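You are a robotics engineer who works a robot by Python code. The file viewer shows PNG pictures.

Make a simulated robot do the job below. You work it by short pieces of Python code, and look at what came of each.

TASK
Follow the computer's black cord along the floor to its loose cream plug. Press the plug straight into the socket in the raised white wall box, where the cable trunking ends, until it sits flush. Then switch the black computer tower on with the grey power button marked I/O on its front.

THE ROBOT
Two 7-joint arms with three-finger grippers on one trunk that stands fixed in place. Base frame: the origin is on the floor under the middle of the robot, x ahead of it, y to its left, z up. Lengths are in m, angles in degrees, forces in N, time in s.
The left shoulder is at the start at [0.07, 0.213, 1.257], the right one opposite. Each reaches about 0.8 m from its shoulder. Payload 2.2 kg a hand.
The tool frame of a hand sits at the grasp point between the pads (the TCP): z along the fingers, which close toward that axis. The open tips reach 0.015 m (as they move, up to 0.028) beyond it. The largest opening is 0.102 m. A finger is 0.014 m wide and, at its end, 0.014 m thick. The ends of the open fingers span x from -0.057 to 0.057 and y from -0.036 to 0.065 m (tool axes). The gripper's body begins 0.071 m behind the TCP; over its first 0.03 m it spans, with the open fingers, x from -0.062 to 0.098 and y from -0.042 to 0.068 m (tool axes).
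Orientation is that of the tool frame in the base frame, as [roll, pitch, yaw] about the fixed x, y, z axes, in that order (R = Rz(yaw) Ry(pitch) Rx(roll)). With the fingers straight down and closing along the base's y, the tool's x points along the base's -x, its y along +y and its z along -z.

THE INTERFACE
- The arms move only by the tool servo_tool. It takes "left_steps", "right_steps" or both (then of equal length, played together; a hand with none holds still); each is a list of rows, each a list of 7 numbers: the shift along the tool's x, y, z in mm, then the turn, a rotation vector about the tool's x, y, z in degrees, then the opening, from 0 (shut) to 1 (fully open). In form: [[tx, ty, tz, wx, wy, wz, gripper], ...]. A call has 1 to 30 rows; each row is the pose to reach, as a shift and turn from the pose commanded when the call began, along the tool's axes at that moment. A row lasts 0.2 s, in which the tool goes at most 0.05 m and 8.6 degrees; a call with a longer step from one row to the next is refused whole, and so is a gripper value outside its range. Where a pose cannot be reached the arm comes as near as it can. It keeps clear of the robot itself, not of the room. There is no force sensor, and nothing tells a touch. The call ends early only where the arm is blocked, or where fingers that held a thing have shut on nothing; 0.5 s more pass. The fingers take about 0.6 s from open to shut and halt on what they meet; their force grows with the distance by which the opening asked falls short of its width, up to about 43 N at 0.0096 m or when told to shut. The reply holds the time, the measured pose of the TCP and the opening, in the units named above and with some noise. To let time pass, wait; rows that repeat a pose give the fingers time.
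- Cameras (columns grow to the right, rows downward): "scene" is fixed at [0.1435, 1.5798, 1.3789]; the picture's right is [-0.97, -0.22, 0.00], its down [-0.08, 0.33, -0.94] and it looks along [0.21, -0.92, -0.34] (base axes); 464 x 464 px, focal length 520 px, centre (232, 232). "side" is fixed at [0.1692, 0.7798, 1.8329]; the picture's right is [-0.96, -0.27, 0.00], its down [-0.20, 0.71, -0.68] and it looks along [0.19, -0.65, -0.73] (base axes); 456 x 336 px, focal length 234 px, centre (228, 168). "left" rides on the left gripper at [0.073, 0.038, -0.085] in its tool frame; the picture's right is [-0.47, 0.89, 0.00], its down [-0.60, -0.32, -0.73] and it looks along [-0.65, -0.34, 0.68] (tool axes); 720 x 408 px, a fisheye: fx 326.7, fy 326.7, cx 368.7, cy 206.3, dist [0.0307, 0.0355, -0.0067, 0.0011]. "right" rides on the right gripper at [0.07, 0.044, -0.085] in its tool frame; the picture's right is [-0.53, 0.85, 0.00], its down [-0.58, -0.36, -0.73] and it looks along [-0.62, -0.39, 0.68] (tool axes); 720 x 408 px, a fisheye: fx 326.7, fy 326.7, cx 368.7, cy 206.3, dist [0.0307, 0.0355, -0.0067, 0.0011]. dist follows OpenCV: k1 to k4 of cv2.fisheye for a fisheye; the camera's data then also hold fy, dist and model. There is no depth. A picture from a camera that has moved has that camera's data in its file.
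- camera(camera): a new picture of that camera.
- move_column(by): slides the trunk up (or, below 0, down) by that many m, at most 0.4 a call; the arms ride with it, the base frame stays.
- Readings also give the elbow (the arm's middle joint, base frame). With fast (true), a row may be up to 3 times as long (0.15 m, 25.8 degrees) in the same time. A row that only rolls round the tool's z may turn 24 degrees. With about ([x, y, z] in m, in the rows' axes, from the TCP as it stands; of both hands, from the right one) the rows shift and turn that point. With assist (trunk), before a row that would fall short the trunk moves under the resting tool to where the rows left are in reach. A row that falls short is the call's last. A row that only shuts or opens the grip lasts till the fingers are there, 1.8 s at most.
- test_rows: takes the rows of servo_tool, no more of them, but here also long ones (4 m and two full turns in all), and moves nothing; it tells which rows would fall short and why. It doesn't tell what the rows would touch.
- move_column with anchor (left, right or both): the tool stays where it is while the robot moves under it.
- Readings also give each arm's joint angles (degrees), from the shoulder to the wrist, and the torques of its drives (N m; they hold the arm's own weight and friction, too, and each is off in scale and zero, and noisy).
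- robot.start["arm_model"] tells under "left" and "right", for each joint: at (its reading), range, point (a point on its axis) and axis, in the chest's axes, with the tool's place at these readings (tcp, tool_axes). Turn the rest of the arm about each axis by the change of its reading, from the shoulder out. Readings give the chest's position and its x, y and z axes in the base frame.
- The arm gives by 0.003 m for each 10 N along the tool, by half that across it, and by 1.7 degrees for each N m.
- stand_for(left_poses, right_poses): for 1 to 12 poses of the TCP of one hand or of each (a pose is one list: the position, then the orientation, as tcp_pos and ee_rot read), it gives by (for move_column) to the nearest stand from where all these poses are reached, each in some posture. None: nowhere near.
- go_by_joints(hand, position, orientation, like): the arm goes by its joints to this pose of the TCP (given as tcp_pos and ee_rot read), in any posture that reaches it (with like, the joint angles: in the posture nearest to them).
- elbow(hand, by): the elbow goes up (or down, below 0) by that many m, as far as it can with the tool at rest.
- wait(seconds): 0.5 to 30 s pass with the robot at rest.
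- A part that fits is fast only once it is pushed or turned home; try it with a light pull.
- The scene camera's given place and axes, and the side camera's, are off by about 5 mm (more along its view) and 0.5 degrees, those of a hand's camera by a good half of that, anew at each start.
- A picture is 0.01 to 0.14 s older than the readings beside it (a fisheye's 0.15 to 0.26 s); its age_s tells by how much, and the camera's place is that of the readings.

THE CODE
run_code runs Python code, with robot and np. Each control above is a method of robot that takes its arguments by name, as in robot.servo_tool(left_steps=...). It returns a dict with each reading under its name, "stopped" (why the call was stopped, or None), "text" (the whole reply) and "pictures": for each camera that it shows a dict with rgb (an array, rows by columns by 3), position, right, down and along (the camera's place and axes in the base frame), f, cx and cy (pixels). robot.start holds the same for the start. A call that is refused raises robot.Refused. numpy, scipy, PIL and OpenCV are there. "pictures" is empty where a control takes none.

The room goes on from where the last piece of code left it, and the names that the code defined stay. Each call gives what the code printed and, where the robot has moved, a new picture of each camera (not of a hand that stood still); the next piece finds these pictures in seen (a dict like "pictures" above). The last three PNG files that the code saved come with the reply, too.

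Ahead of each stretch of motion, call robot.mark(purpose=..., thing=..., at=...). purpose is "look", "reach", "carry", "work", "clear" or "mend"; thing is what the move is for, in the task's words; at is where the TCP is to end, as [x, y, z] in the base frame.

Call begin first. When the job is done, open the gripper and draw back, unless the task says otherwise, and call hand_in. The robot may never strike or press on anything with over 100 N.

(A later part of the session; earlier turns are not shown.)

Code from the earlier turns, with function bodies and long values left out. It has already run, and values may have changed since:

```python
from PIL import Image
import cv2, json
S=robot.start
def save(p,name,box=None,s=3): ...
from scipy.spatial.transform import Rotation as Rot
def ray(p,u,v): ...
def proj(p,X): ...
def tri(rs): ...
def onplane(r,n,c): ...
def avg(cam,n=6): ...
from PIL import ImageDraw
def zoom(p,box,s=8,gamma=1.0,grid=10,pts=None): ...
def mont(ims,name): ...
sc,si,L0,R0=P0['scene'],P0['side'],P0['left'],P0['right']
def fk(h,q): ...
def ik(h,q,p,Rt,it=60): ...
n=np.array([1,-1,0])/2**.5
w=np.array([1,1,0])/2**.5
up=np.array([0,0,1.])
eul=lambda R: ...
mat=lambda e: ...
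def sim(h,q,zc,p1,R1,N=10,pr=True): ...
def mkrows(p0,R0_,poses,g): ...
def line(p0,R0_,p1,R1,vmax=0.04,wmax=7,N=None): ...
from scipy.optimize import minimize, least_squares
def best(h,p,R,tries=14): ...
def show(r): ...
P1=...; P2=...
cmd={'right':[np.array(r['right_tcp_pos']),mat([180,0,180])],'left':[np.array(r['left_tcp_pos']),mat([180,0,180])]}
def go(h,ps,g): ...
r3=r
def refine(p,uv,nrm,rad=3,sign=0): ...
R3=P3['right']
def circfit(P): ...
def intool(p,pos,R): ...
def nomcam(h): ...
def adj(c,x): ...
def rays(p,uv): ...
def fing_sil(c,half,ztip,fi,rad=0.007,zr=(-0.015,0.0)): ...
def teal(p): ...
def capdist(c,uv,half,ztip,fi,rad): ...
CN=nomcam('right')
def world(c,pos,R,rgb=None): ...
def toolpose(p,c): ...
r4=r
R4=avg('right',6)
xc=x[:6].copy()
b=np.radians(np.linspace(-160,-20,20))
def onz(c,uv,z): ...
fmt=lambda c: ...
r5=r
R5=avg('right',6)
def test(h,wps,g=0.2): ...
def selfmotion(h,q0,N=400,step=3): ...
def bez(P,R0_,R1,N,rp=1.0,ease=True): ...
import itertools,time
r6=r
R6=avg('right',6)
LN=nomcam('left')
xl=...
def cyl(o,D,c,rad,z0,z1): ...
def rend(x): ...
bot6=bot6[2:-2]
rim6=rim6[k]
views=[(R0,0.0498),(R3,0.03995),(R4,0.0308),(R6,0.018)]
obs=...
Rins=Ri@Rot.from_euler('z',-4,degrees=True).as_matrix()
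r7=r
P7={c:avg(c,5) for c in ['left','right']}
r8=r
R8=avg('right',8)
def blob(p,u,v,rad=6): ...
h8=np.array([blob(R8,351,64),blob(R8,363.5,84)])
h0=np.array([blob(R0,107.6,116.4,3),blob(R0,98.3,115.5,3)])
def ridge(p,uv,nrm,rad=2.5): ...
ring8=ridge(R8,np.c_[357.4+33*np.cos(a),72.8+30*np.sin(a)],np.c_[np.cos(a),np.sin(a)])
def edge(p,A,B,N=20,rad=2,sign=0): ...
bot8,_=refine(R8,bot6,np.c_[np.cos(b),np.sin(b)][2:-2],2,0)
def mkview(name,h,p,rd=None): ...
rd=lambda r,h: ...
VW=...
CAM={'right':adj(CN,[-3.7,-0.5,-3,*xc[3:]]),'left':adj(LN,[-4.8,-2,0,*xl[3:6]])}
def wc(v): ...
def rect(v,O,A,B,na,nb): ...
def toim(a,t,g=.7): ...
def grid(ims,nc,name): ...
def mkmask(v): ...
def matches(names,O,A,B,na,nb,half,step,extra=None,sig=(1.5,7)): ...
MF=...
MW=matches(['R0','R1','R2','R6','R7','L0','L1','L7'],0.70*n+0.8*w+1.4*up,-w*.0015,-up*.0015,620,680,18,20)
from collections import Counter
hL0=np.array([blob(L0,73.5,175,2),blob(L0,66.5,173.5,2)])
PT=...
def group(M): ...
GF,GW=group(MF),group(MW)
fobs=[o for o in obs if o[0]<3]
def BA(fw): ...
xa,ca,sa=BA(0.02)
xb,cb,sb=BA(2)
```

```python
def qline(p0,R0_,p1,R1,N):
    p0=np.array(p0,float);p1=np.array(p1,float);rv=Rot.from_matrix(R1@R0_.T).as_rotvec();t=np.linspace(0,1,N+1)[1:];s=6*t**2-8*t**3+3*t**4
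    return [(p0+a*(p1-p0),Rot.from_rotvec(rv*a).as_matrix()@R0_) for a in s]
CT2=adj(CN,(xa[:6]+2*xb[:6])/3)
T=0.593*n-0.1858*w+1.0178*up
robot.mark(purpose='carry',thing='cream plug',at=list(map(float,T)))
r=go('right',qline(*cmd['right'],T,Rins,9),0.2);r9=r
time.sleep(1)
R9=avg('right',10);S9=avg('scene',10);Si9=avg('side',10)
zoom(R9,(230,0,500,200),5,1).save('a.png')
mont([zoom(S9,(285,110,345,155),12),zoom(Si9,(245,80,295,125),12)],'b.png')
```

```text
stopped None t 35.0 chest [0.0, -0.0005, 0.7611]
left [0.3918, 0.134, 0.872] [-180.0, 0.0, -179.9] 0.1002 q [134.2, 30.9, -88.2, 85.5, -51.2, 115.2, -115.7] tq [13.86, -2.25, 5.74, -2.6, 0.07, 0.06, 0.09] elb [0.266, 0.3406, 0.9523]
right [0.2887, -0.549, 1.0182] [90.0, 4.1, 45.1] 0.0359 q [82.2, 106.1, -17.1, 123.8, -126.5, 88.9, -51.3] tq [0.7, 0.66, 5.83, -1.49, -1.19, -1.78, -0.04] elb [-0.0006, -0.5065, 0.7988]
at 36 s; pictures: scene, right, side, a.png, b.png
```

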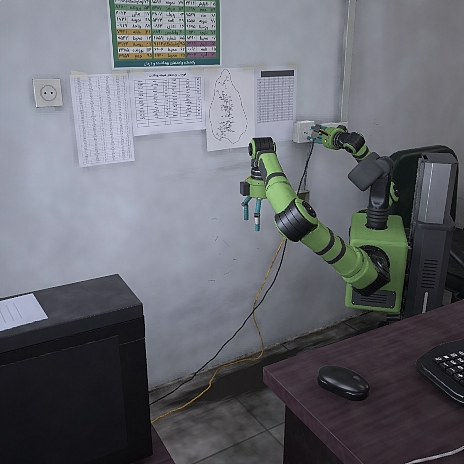

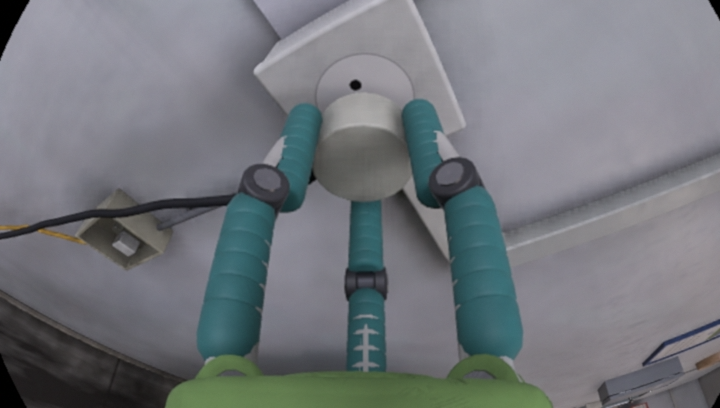

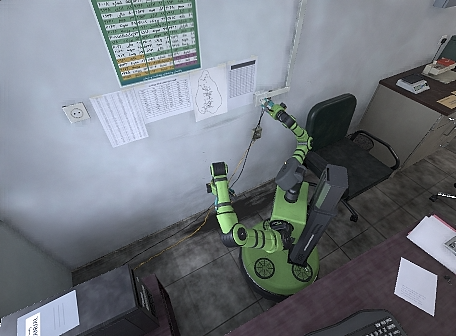

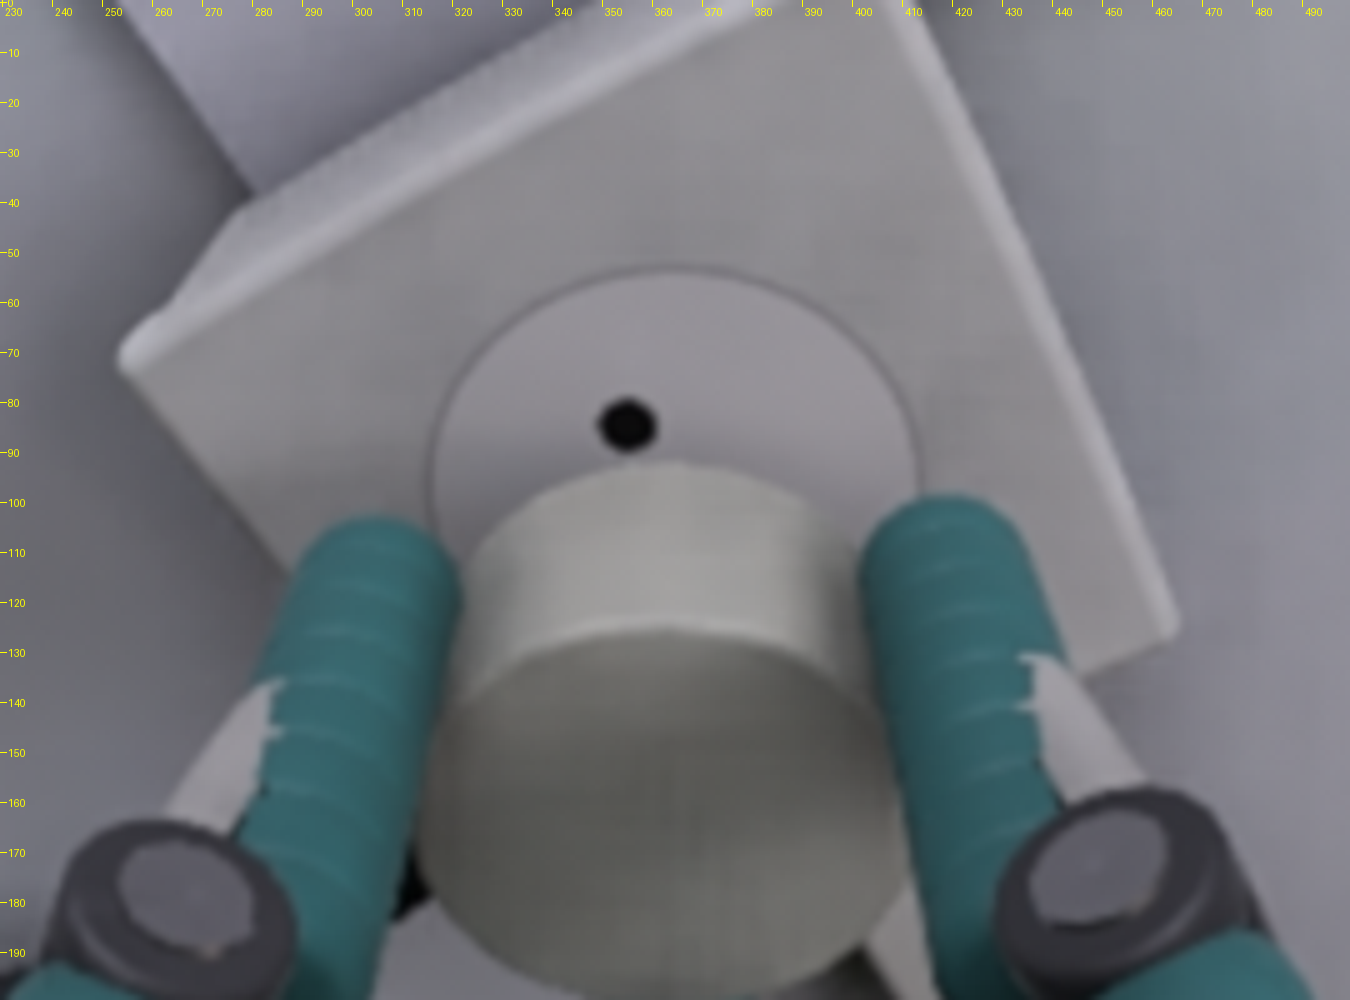

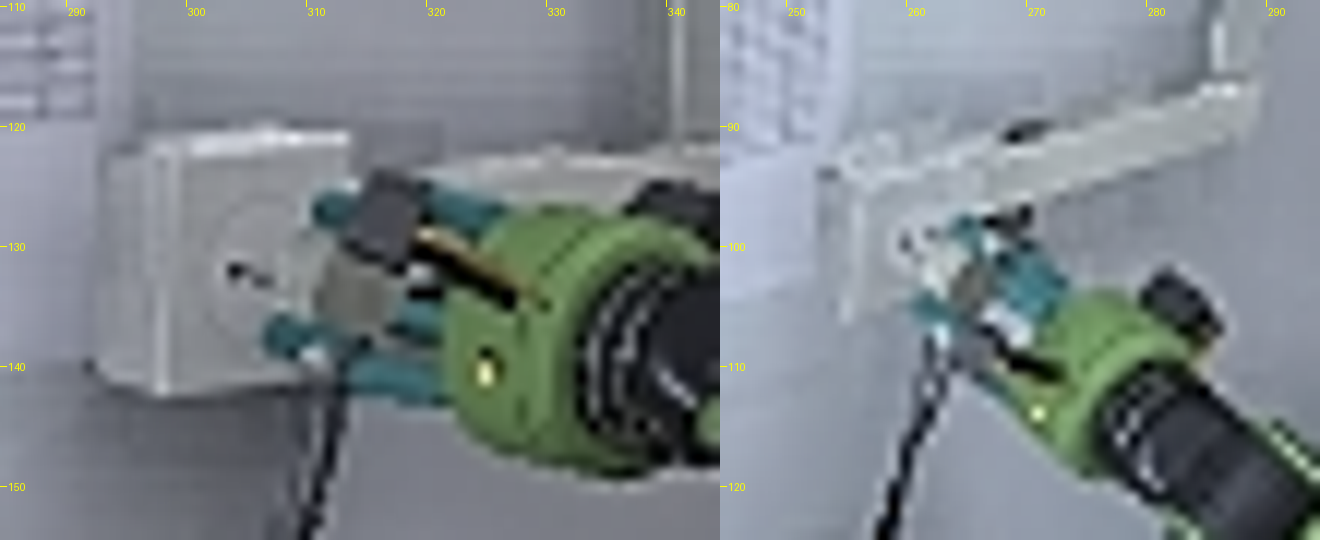

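```python
a=np.radians(np.linspace(-185,0,50));ring9=ridge(R9,np.c_[364.3+48.8*np.cos(a),96.5+43.3*np.sin(a)],np.c_[np.cos(a),np.sin(a)])
a=np.linspace(0,2*np.pi,24,endpoint=False);he,_=refine(R9,np.c_[355.2+5.7*np.cos(a),84.5+5.3*np.sin(a)],np.c_[np.cos(a),np.sin(a)],1.2,1);h9=he.mean(0)
tp9=toolpose(R9,CN);p9=(tp9[0]+np.array(r9['right_tcp_pos']))/2;print(p9@n,p9@w,p9[2],eul(tp9[1]));p8=VW['R8']['pos'];print('moved in tool',Rins.T@(p9-p8)*1000)
from scipy.optimize import brentq
for sp in [18.8,19.0,19.2]:
    z8=brentq(lambda z:np.linalg.norm(np.subtract(*onz(CT2,h8,z)))*1000-sp,.1,.2);c8=circfit(onz(CT2,ring8,z8))
    z9=brentq(lambda z:circfit(onz(CT2,ring9,z))[1]-c8[1],.02,.2);c9=circfit(onz(CT2,ring9,z9));hh=onz(CT2,h9,z9)[0]*1000
    print(sp,round(z8*1000,1),fmt(c8),'|',round(z9*1000,1),fmt(c9),'hole->centre',(hh[:2]-sp/2*np.array([np.cos(.07),np.sin(.07)])).round(2),'dia',round(circfit(onz(CT2,he,z9))[1]*2000,2),'shift',((c8[0]-c9[0])*1000).round(1),round((z8-z9)*1000,1))
bot9,_=refine(R9,bot6,np.c_[np.cos(b),np.sin(b)][2:-2],2,-1)
for z in [0.029,0.030,0.031]:print('plug',z,fmt(circfit(onz(CT2,bot9,z))),fmt(circfit(onz(CT2,bot6,z))),fmt(circfit(onz(CT2,rim6,z-0.0225))))
```

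```text
0.592107156763339 -0.18477410673324826 1.018133334391364 [90.0973  4.0267 45.0725]
moved in tool [-16.0111 -17.2282  84.3863]
18.8 142.8 (array([-16.3, -17.1]), np.float64(24.54), np.float64(0.07)) | 57.8 (array([0.7, 0.6]), np.float64(24.54), np.float64(0.04)) hole->centre [0.74 0.67] dia 5.45 shift [-17.  -17.7] 85.0
19.0 145.3 (array([-17.1, -17.7]), np.float64(24.8), np.float64(0.07)) | 59.4 (array([0. , 0.1]), np.float64(24.8), np.float64(0.04)) hole->centre [0.04 0.21] dia 5.51 shift [-17.2 -17.9] 85.9
19.2 147.7 (array([-18. , -18.4]), np.float64(25.07), np.float64(0.07)) | 60.9 (array([-0.7, -0.3]), np.float64(25.07), np.float64(0.04)) hole->centre [-0.66 -0.25] dia 5.57 shift [-17.3 -18.1] 86.8
plug 0.029 (array([2.1, 0.8]), np.float64(17.93), np.float64(0.58)) (array([0.6, 0.1]), np.float64(19.38), np.float64(0.05)) (array([ 0.8, -0.1]), np.float64(19.28), np.float64(0.18))
plug 0.03 (array([1.6, 0.5]), np.float64(18.08), np.float64(0.58)) (array([ 0. , -0.2]), np.float64(19.55), np.float64(0.05)) (array([ 0.1, -0.6]), np.float64(19.48), np.float64(0.18))
plug 0.031 (array([1. , 0.1]), np.float64(18.23), np.float64(0.59)) (array([-0.5, -0.6]), np.float64(19.72), np.float64(0.05)) (array([-0.6, -1. ]), np.float64(19.69), np.float64(0.19))
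at 36 s; pictures: none, as the robot has not moved
```

```python
robot.mark(purpose='work',thing='cream plug into the wall socket',at=list(map(float,T+0.03*n)))
ofs=Rins@np.array([0.0003,0.0004,0])
ps=[(T+ofs*min(1,d/5)+d/1000*n,Rins) for d in [1.5,4,6.5,9,11.5,14,16,17.5,18]]
r=go('right',ps,0.2);r10=r
time.sleep(0.7)
R10=avg('right',8)
def sockfit(p,z,c=(0,0)):
    for it in range(3):
        a=np.radians(np.linspace(-32,97,40));X=np.c_[c[0]+.0248*np.cos(a),c[1]+.0248*np.sin(a),a*0+z];uv=proj(CT2,X)
        tl=cv2.dilate((teal(p)['rgb'][...,0]>8).astype(np.uint8),np.ones((9,9)));ok=tl[uv[:,1].round().astype(int),uv[:,0].round().astype(int)]==0
    return uv[ok]
E9={'bottom':edge(R9,(257,78),(284,111),sign=-1),'top':edge(R9,(418,12),(463,118),sign=1),'near':edge(R9,(264,69.5),(376,4.5),sign=-1)}
EM={}
for k,e in E9.items():
    P=onz(CT2,e,0.0594)[:,:2];c=P.mean(0);u_,s_,vt=np.linalg.svd(P-c);EM[k]=(c,vt[0],vt[1]);print(k,c*1000,np.degrees(np.arctan2(vt[0,1],vt[0,0]))%90,s_[1]/len(P)**.5*1000)
zoom(R10,(230,0,500,200),5,1).save('a.png')
```

```text
stopped None t 37.6 chest [-0.0003, 0.0, 0.7611]
left [0.3916, 0.1341, 0.8743] [-180.0, 0.0, -179.9] 0.1002 q [134.3, 30.9, -88.2, 85.5, -51.2, 115.2, -115.7] tq [13.74, -1.83, 5.73, -2.58, 0.1, 0.06, 0.11] elb [0.266, 0.3406, 0.9523]
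right [0.2988, -0.5613, 1.0162] [90.1, 4.2, 45.2] 0.0359 q [81.5, 105.5, -18.7, 121.6, -127.9, 86.4, -51.8] tq [0.99, 0.97, 5.93, -2.08, -1.58, -1.66, -0.01] elb [0.0002, -0.5038, 0.7953]
bottom [ 29.188  -37.2498] 3.329193350072984 0.05350521926845803
top [-3.6001 41.8829] 4.173133090027761 0.05070215968522721
near [39.6861  0.6367] 4.10504637461645 0.0699380659307628
at 38 s; pictures: scene, right, side, a.png
```

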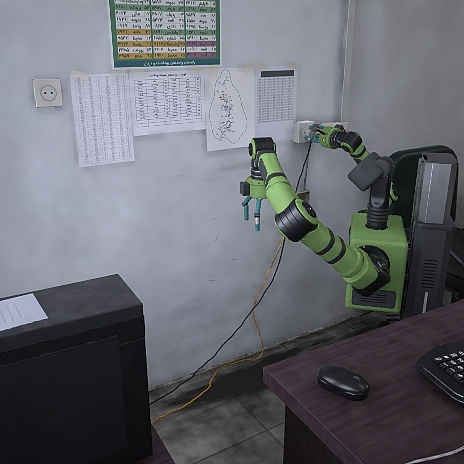

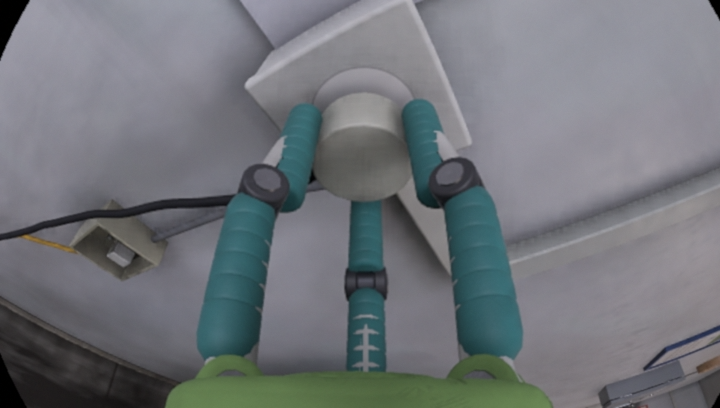

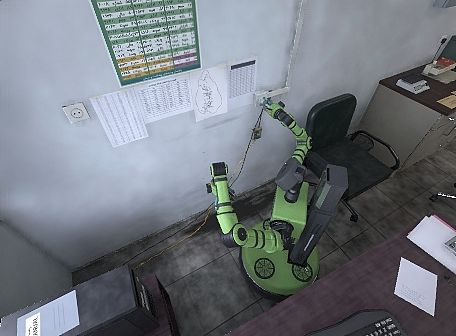

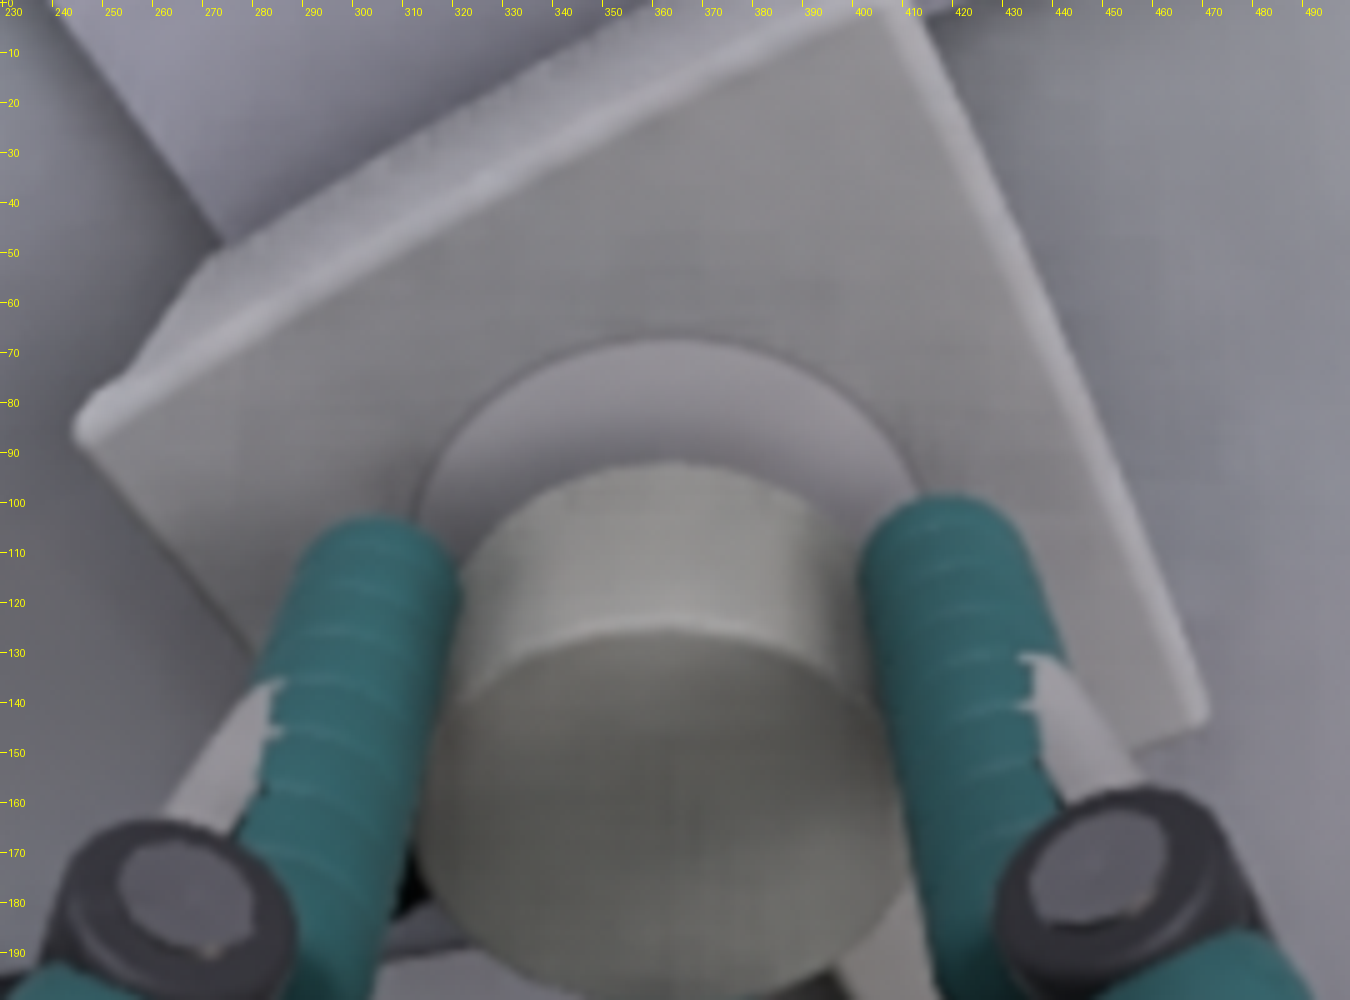

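```python
a=np.radians(np.linspace(-160,-20,40))
def sockfit(p,z,ref=None):
    # edges: box bottom, box top, box near edge, ring (inner step), all located the same way in every picture
    tl=cv2.dilate((teal(p)['rgb'][...,0]>8).astype(np.uint8),np.ones((11,11)))
    x=np.array([0,0,z*1000,0.])
    for it in range(1 if ref is None else 4):
        Rz=Rot.from_euler('z',x[3],degrees=True).as_matrix();O=x[:3]/1000;ob={}
        for k,sg,ts in [('bottom',-1,(-.012,.008)),('top',-1,(-.03,.03)),('near',1,(-.033,.03)),('ring',-1,None)]:
            if k=='ring':
                a=np.radians(np.linspace(-50,115,50));N=np.c_[np.cos(a),np.sin(a),a*0];X=N*0.0243
            else:
                c,d,m=EM[k];m=m*np.sign(m@c);d=d*np.sign(d@[1,1]);X=np.c_[c+np.linspace(*ts,30)[:,None]*d,np.zeros(30)];N=np.tile([*m,0],(30,1))
            uv=proj(CT2,X@Rz.T+O);nn_=proj(CT2,(X+N*1e-3)@Rz.T+O)-uv
            ok=(uv[:,1]>5);ok&=tl[np.clip(uv[:,1].round().astype(int),0,407),uv[:,0].round().astype(int)]==0
            ob[k]=refine(p,uv[ok],nn_[ok],2.5 if it<2 else 1.5,sg)[0]
        def rs(x):
            Rz=Rot.from_euler('z',x[3],degrees=True).as_matrix();o={}
            for k,e in ob.items():
                P=((onz(CT2,e,x[2]/1000)-x[:3]/1000)@Rz)[:,:2]
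                o[k]=(np.linalg.norm(P,axis=1) if k=='ring' else (P-EM[k][0])@EM[k][2])*1000
            return o
        if ref is None:return {k:np.median(v) for k,v in rs(x).items()}
        s=least_squares(lambda x:np.concatenate([v-ref[k] for k,v in rs(x).items()]),x,loss='soft_l1',f_scale=.1);x=s.x
    return x.round(2),round(float(np.std(s.fun)),2)
ref=sockfit(R9,0.0594);print(sockfit(R9,0.0594,ref),sockfit(R10,0.043,ref))
def nwz(r,p):
    q=(toolpose(p,CN)[0]+np.array(r['right_tcp_pos']))/2;c=cmd['right'][0];print('meas',np.array([q@n,q@w,q[2]]),'cmd',np.array([c@n,c@w,c[2]]))
nwz(r10,R10)
def force(r,r0,h='right'):
    x_,_,pts,ax=fk(h,r[h+'_joint angles']);J=np.cross(ax,x_-pts);d=np.array(r[h+'_joint torques'])-r0[h+'_joint torques'];Wt=1/np.array([.6,.6,.4,.4,.15,.15,.1])
    F=np.linalg.lstsq(J*Wt[:,None],d*Wt,rcond=None)[0];print('F n,w,z',np.array([F@n,F@w,F[2]]).round(1))
force(r10,r9)
```

```text
(array([-0.05,  0.02, 59.46, -0.07]), 0.07) (array([-0.56, -0.49, 45.02, -0.02]), 0.07)
meas [ 0.6076 -0.1863  1.017 ] cmd [ 0.611  -0.1855  1.0182]
F n,w,z [ 1.2 -1.6  0.8]
at 38 s; pictures: none, as the robot has not moved
```

```python
p0=cmd['right'][0]
ps=[(p0+d/1000*n,Rins) for d in [2,4.5,7,9.5,12,14,16,17,17.5]]
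r=go('right',ps,0.2);r11=r
time.sleep(0.7)
R11=avg('right',8);nwz(r,R11);force(r,r10)
zg=0.045-(np.array(r['right_tcp_pos'])-r10['right_tcp_pos'])@n
print(zg,sockfit(R11,zg,ref))
zoom(R11,(230,0,500,210),5,1,pts=np.r_[bot6,rim6]).save('a.png')
```

```text
stopped None t 40.0 chest [-0.0006, 0.001, 0.76]
left [0.3901, 0.1341, 0.8741] [-179.9, 0.1, -179.9] 0.1002 q [134.3, 30.9, -88.2, 85.5, -51.2, 115.2, -115.7] tq [13.69, -1.66, 5.68, -2.49, 0.08, 0.07, 0.1] elb [0.266, 0.3406, 0.9523]
right [0.3067, -0.5697, 1.0187] [90.2, 4.2, 45.2] 0.0359 q [80.7, 105.0, -19.9, 119.7, -129.2, 84.5, -52.2] tq [0.27, 0.18, 3.95, -3.57, -2.09, -2.84, 0.02] elb [0.0067, -0.5086, 0.7948]
meas [ 0.6194 -0.1854  1.0183] cmd [ 0.6285 -0.1855  1.0182]
F n,w,z [12.7  1.8  5.2]
0.033474159466659326 (array([-0.69, -0.61, 35.61,  0.08]), 0.07)
at 40 s; pictures: scene, right, side, a.png
```

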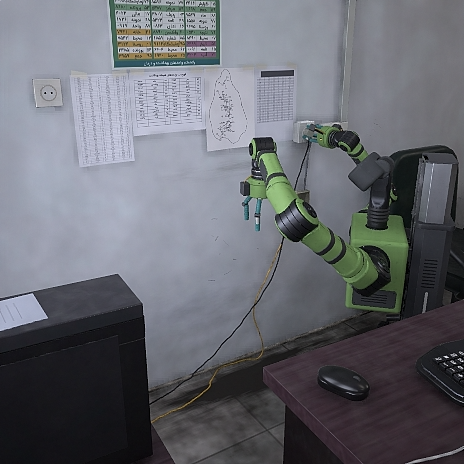

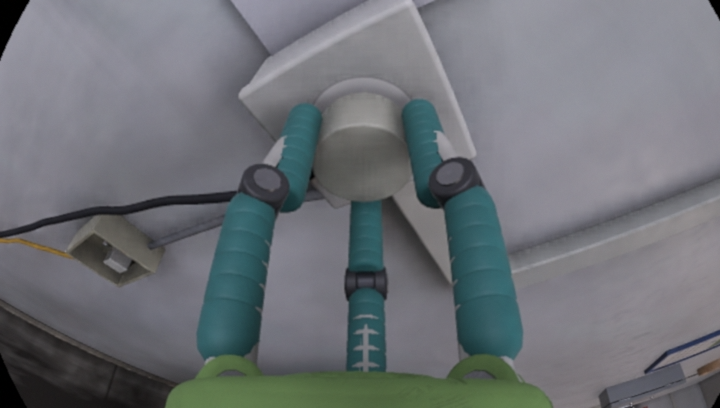

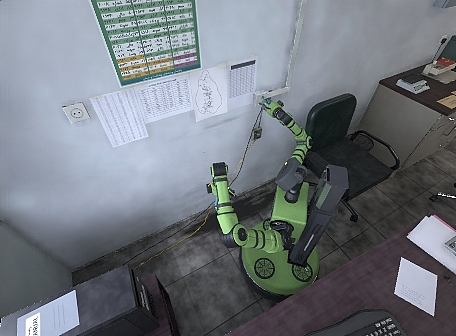

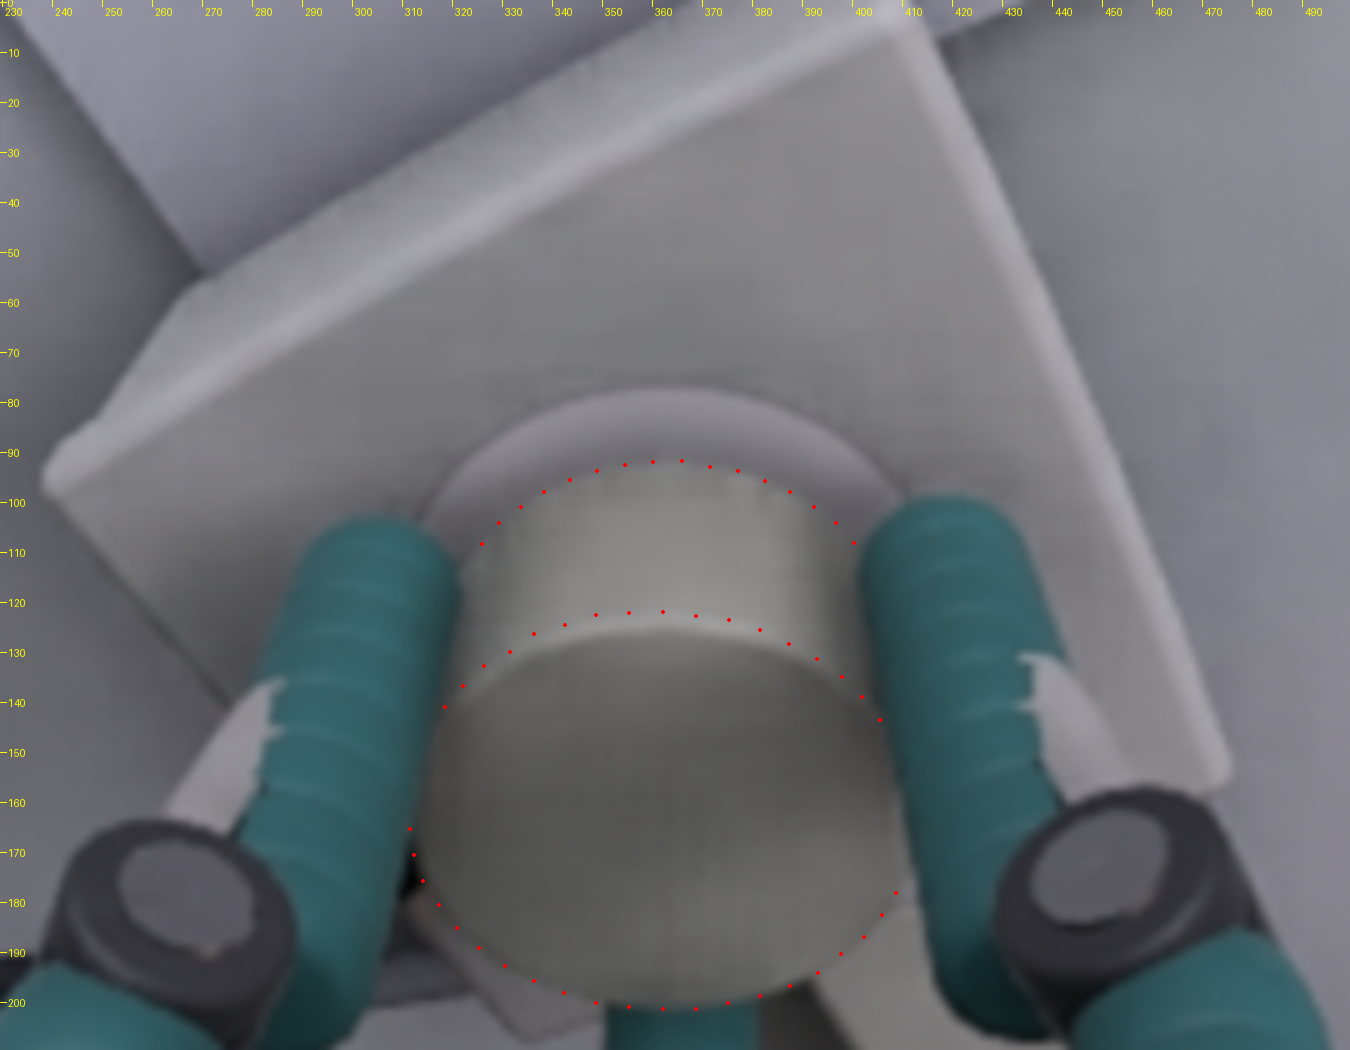

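```python
p0=cmd['right'][0]
ps=[(p0+d/1000*n,Rins) for d in [2,4,6,7.5,8.5,9]]
r=go('right',ps,0.2);r12=r
time.sleep(0.7)
R12=avg('right',8);nwz(r,R12);force(r,r10)
zg=0.0356-(np.array(r['right_tcp_pos'])-r11['right_tcp_pos'])@n
print(zg,sockfit(R12,zg,ref))
zoom(R12,(230,0,500,210),5,1,pts=np.r_[bot6,rim6]).save('a.png')
```

```text
stopped None t 41.5 chest [-0.0033, 0.0033, 0.7605]
left [0.3887, 0.1355, 0.8745] [-179.6, 0.2, -179.9] 0.1002 q [134.3, 30.9, -88.2, 85.5, -51.2, 115.2, -115.7] tq [13.8, -2.12, 5.61, -2.56, 0.09, 0.05, 0.08] elb [0.266, 0.3406, 0.9523]
right [0.3079, -0.5706, 1.0171] [90.4, 4.2, 45.2] 0.0359 q [80.1, 104.6, -19.7, 119.1, -129.3, 84.6, -52.4] tq [0.21, 0.34, 2.22, -5.95, -3.22, -4.26, -0.06] elb [0.009, -0.5083, 0.7978]
meas [ 0.6209 -0.1854  1.0178] cmd [ 0.6375 -0.1855  1.0182]
F n,w,z [27.9  1.9 12.8]
0.034115075759508215 (array([-0.78, -0.74, 32.22,  0.13]), 0.1)
at 41 s; pictures: scene, side, a.png
```

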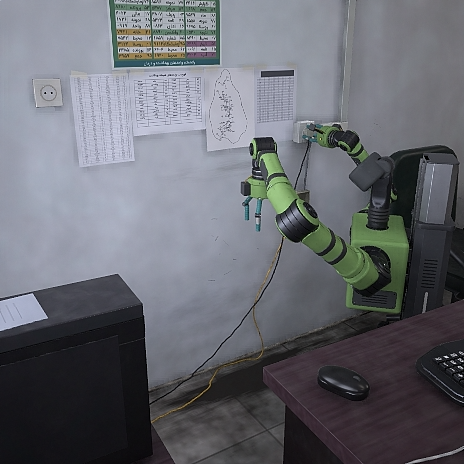

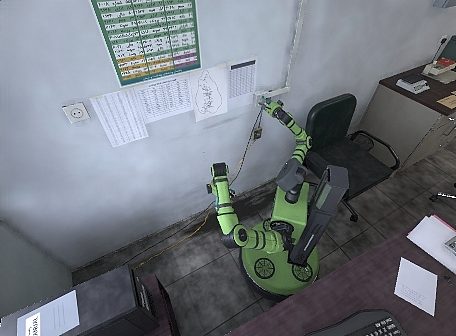

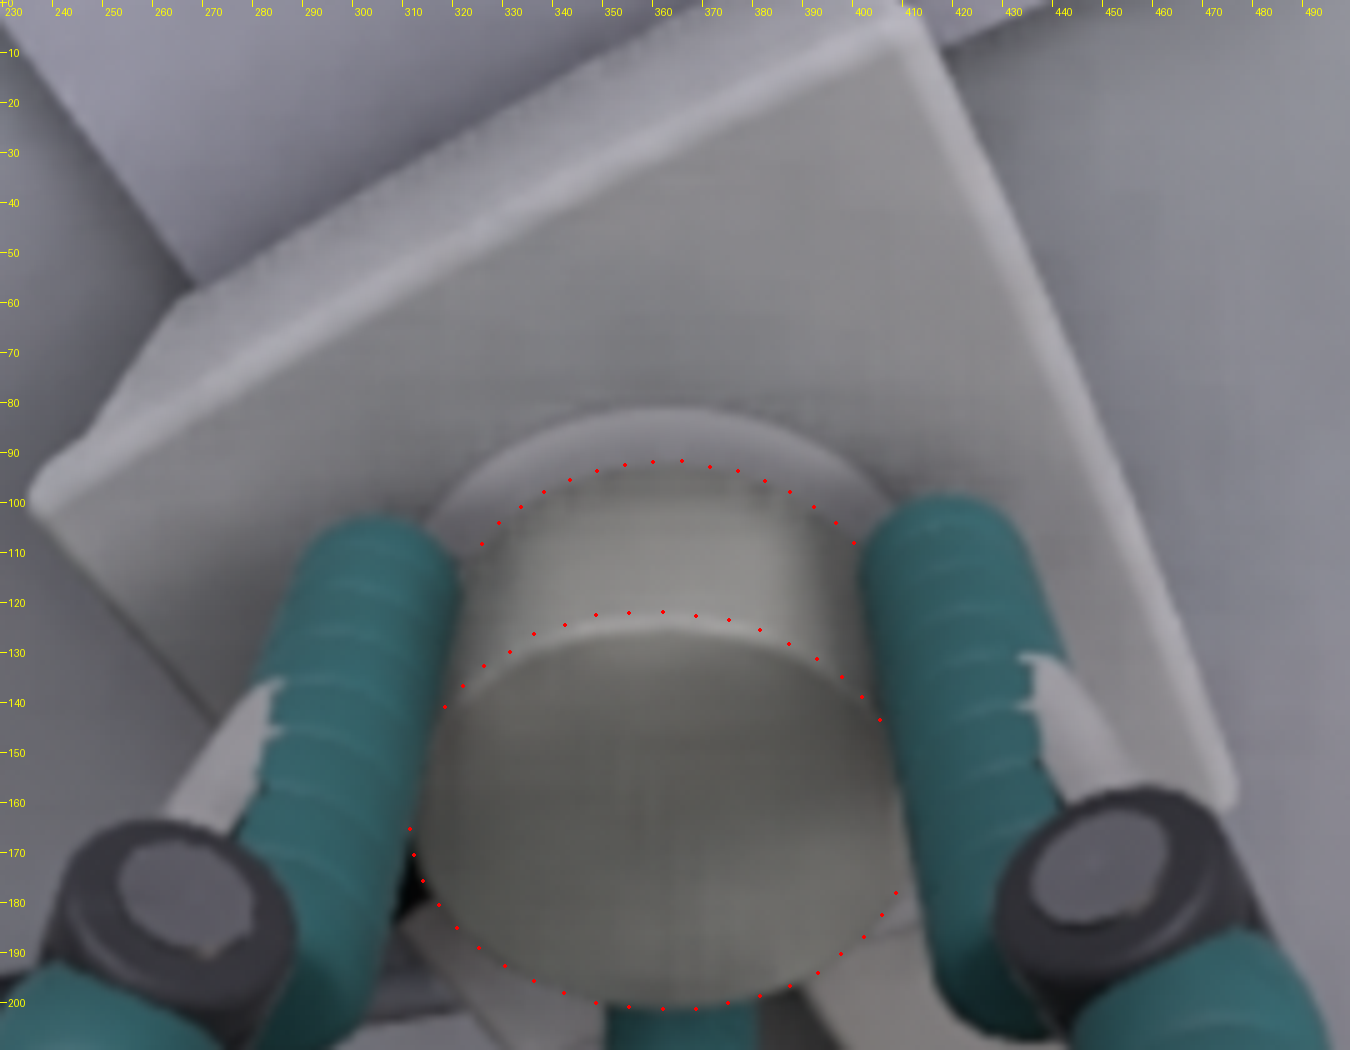

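```python
robot.mark(purpose='work',thing='cream plug: press home and check with a light pull',at=list(map(float,r12['right_tcp_pos'])))
p0=cmd['right'][0]
ps=[(p0+d/1000*n,Rins) for d in [2,3.5,3,-2,-8,-13,-16.5,-18,-18.5]]
r=go('right',ps,0.2);r13=r
time.sleep(0.7)
R13=avg('right',8);nwz(r,R13);force(r,r9)
print(sockfit(R13,0.0322,ref))
zoom(R13,(230,0,500,210),5,1,pts=np.r_[bot6,rim6]).save('a.png')
zoom(P1['left'],(600,0,720,130),8,.6,20).save('b.png')
```

```text
stopped None t 43.3 chest [0.0004, 0.0004, 0.7599]
left [0.3921, 0.1336, 0.8735] [-179.9, 0.0, -179.9] 0.1002 q [134.2, 31.0, -88.2, 85.6, -51.2, 115.1, -115.6] tq [13.54, -1.45, 5.69, -2.39, 0.09, 0.05, 0.11] elb [0.266, 0.3406, 0.9523]
right [0.3078, -0.5706, 1.0167] [90.0, 4.2, 45.1] 0.0359 q [81.9, 104.6, -20.4, 119.9, -129.5, 84.9, -52.6] tq [1.85, 1.97, 5.78, -0.88, -0.77, -0.18, 0.12] elb [0.0051, -0.5082, 0.7961]
meas [ 0.6208 -0.1852  1.0176] cmd [ 0.619  -0.1855  1.0182]
F n,w,z [-8.4 -3.3 -6.9]
(array([-0.71, -0.71, 32.07,  0.05]), 0.1)
at 43 s; pictures: scene, left, side, a.png, b.png
```

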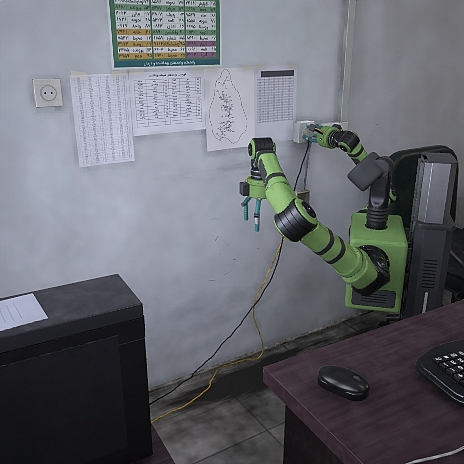

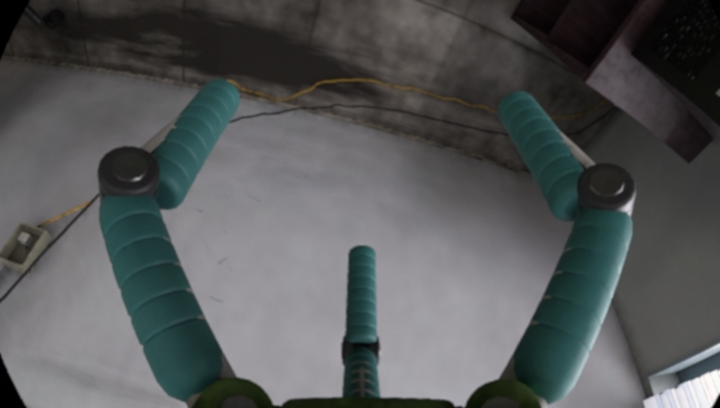

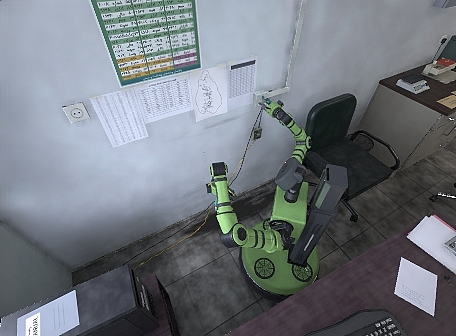

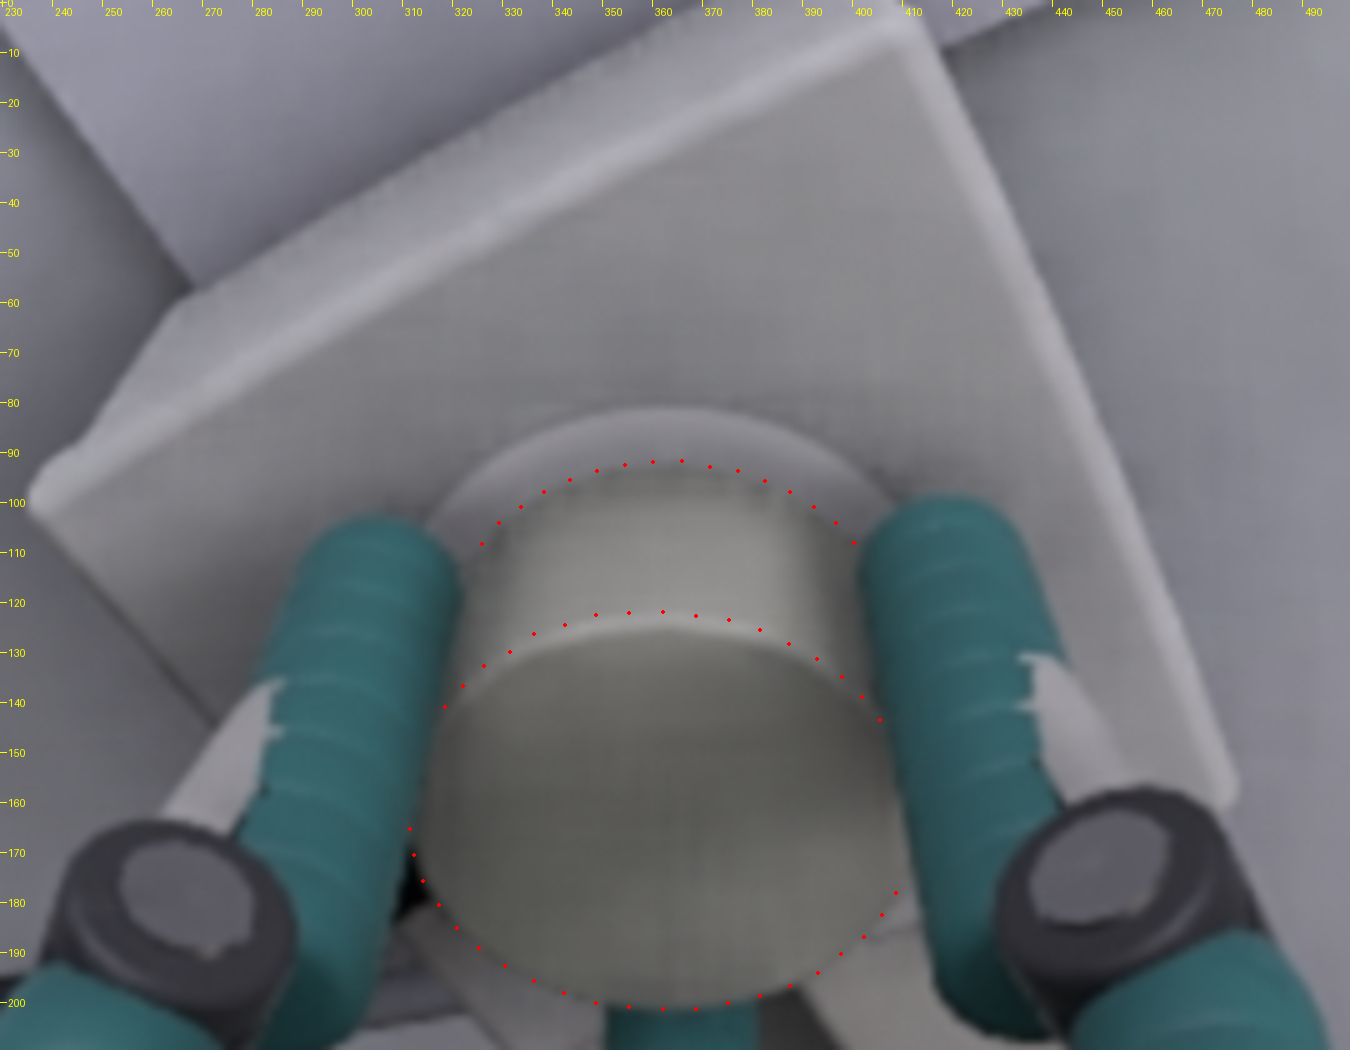

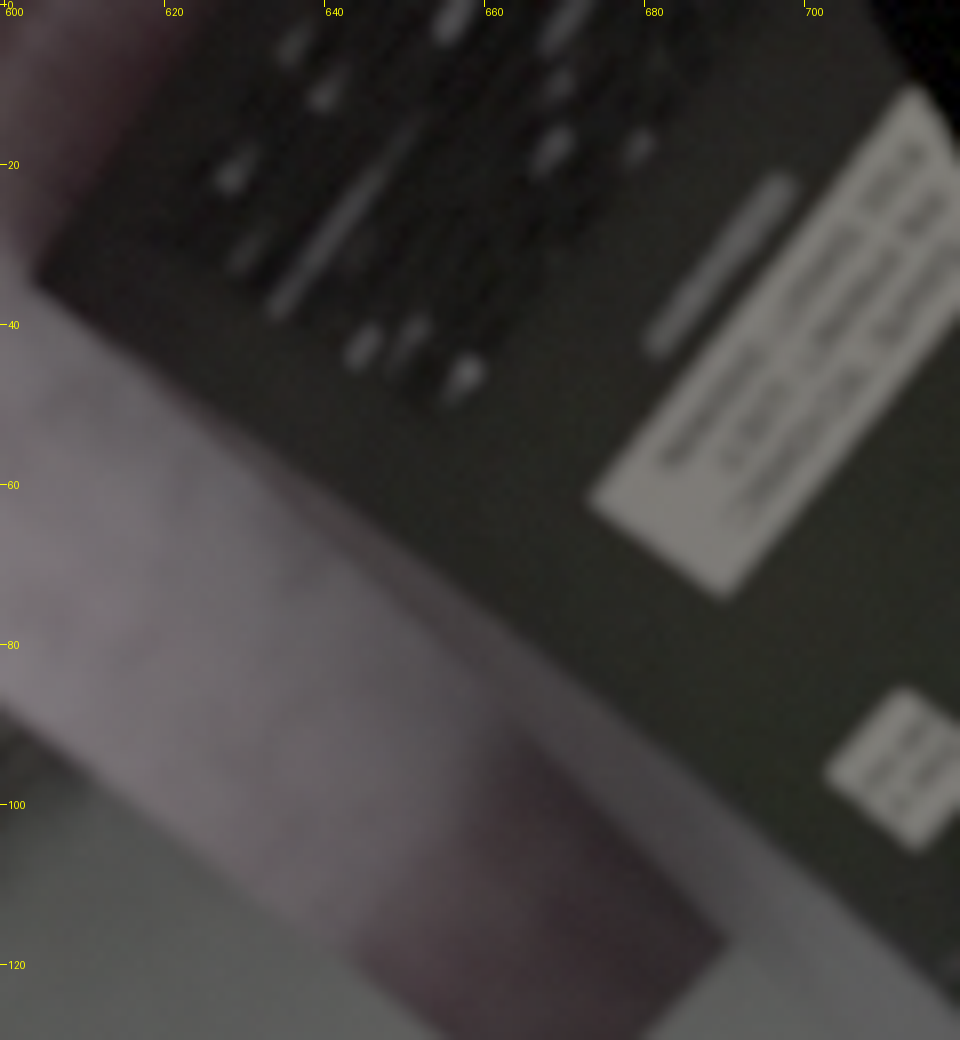

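```python
CS=cb[1]
for k in CS:CS[k]['rgb']=VW[k]['rgb']
def nw(t): print(t,'n',round(t[0]@n,3),'w',round(t[0]@w,3))
nw(tri([ray(CS['L0'],583,9.5),ray(CS['L1'],713,95.5)]))
nw(tri([ray(CS['L0'],502,12),ray(CS['L1'],562,61),ray(CS['L2'],674,179)]))
nw(tri([ray(CS['L1'],603.5,35),ray(CS['L7'],631,42)]))
def rect2(c,wv):
    X=wv*w+0.14*n+0.92*up-np.arange(300)[None,:,None]*n*.001-np.arange(520)[:,None,None]*up*.001
    uv=proj(c,X.reshape(-1,3)).astype(np.float32).reshape(520,300,2)
    return toim(cv2.remap(np.asarray(c['rgb'],np.float32),uv[...,0],uv[...,1],cv2.INTER_CUBIC),'',.55).resize((450,780))
grid([rect2(CS['L0'],0.866),rect2(CS['L1'],0.866),rect2(si,0.857)],3,'a.png')
zoom(L0,(555,0,635,50),14,.6).save('b.png')
```

```text
(array([0.6501, 0.5535, 0.7324]), [0.0, 0.0]) n 0.068 w 0.851
(array([0.705 , 0.4374, 0.4317]), [0.0006, 0.001, 0.0008]) n 0.189 w 0.808
(array([0.6959, 0.5777, 0.3789]), [0.0103, 0.0103]) n 0.084 w 0.901
at 43 s; pictures: a.png, b.png
```

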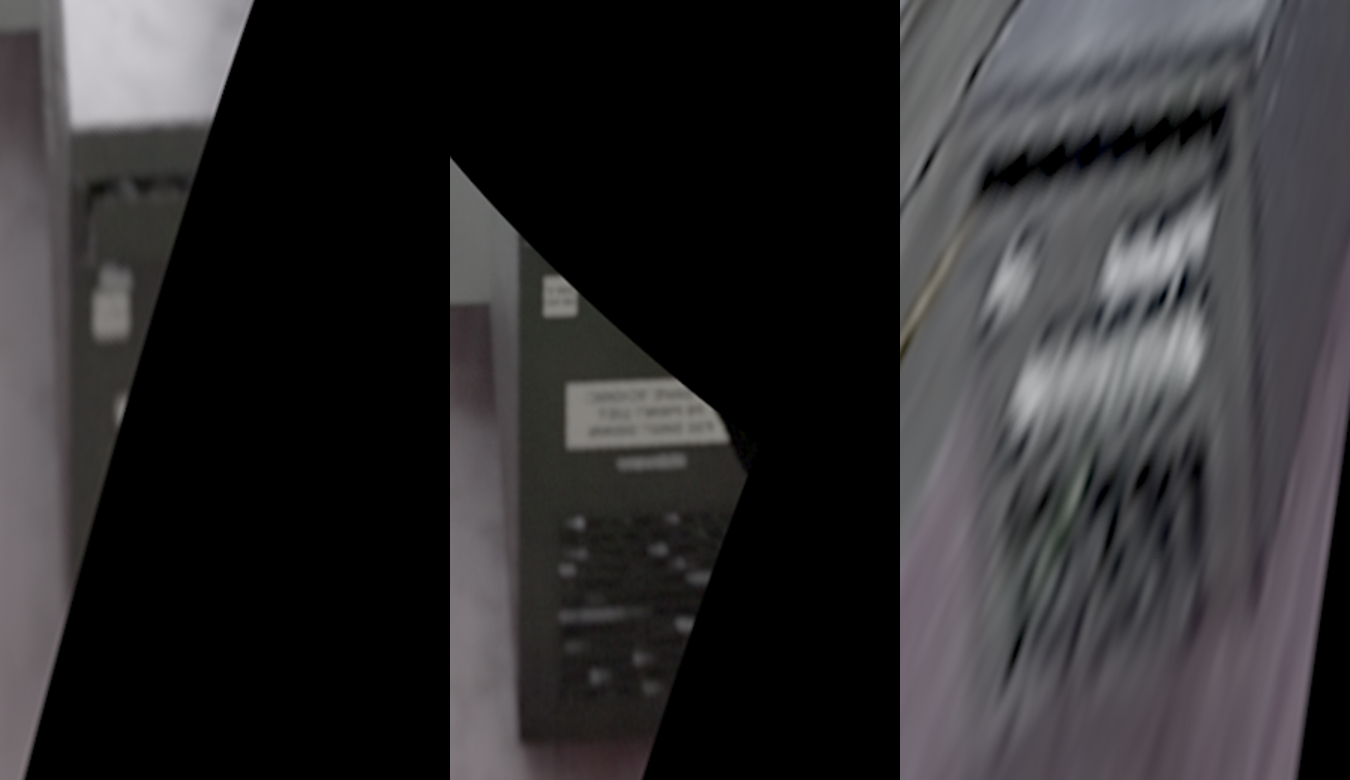

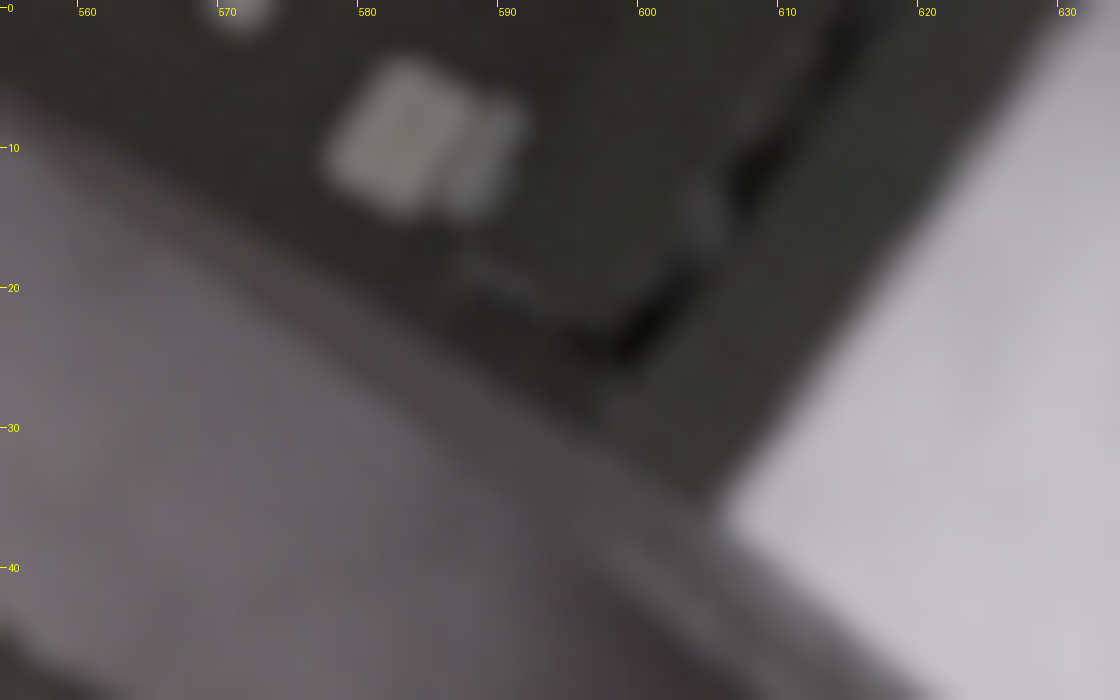

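```python
p0=cmd['right'][0];back=p0-0.105*n
ps=[(p0+0.001*n,Rins)]*2+qline(p0+0.001*n,Rins,back,Rins,8)
gs=[0.45,0.62,0.75,0.85,0.95,1,1,1,1,1]
t=robot.test_rows(right_steps=mkrows(*cmd['right'],ps,gs))['text'];print(t)
if t.startswith('every'):
    robot.mark(purpose='clear',thing='cream plug',at=list(map(float,back)))
    r=go('right',ps,gs);r14=r
    time.sleep(0.7)
    R14=avg('right',8)
    zoom(R14,(270,0,460,140),7,1).save('a.png')
```

```text
every row is in reach
stopped None t 46.2 chest [-0.0004, 0.0015, 0.7593]
left [0.3922, 0.1332, 0.875] [-179.9, 0.0, -179.9] 0.1002 q [134.3, 30.9, -88.2, 85.4, -51.2, 115.2, -115.7] tq [14.09, -1.84, 5.67, -2.46, 0.1, 0.04, 0.1] elb [0.265, 0.342, 0.9516]
right [0.2325, -0.4958, 1.0179] [90.1, 3.9, 44.9] 0.0997 q [78.3, 112.0, -2.5, 132.0, -114.8, 97.6, -46.4] tq [0.04, 1.44, 3.98, -2.31, -0.88, -1.3, -0.03] elb [-0.0345, -0.4905, 0.8131]
at 46 s; pictures: scene, right, side, a.png
```

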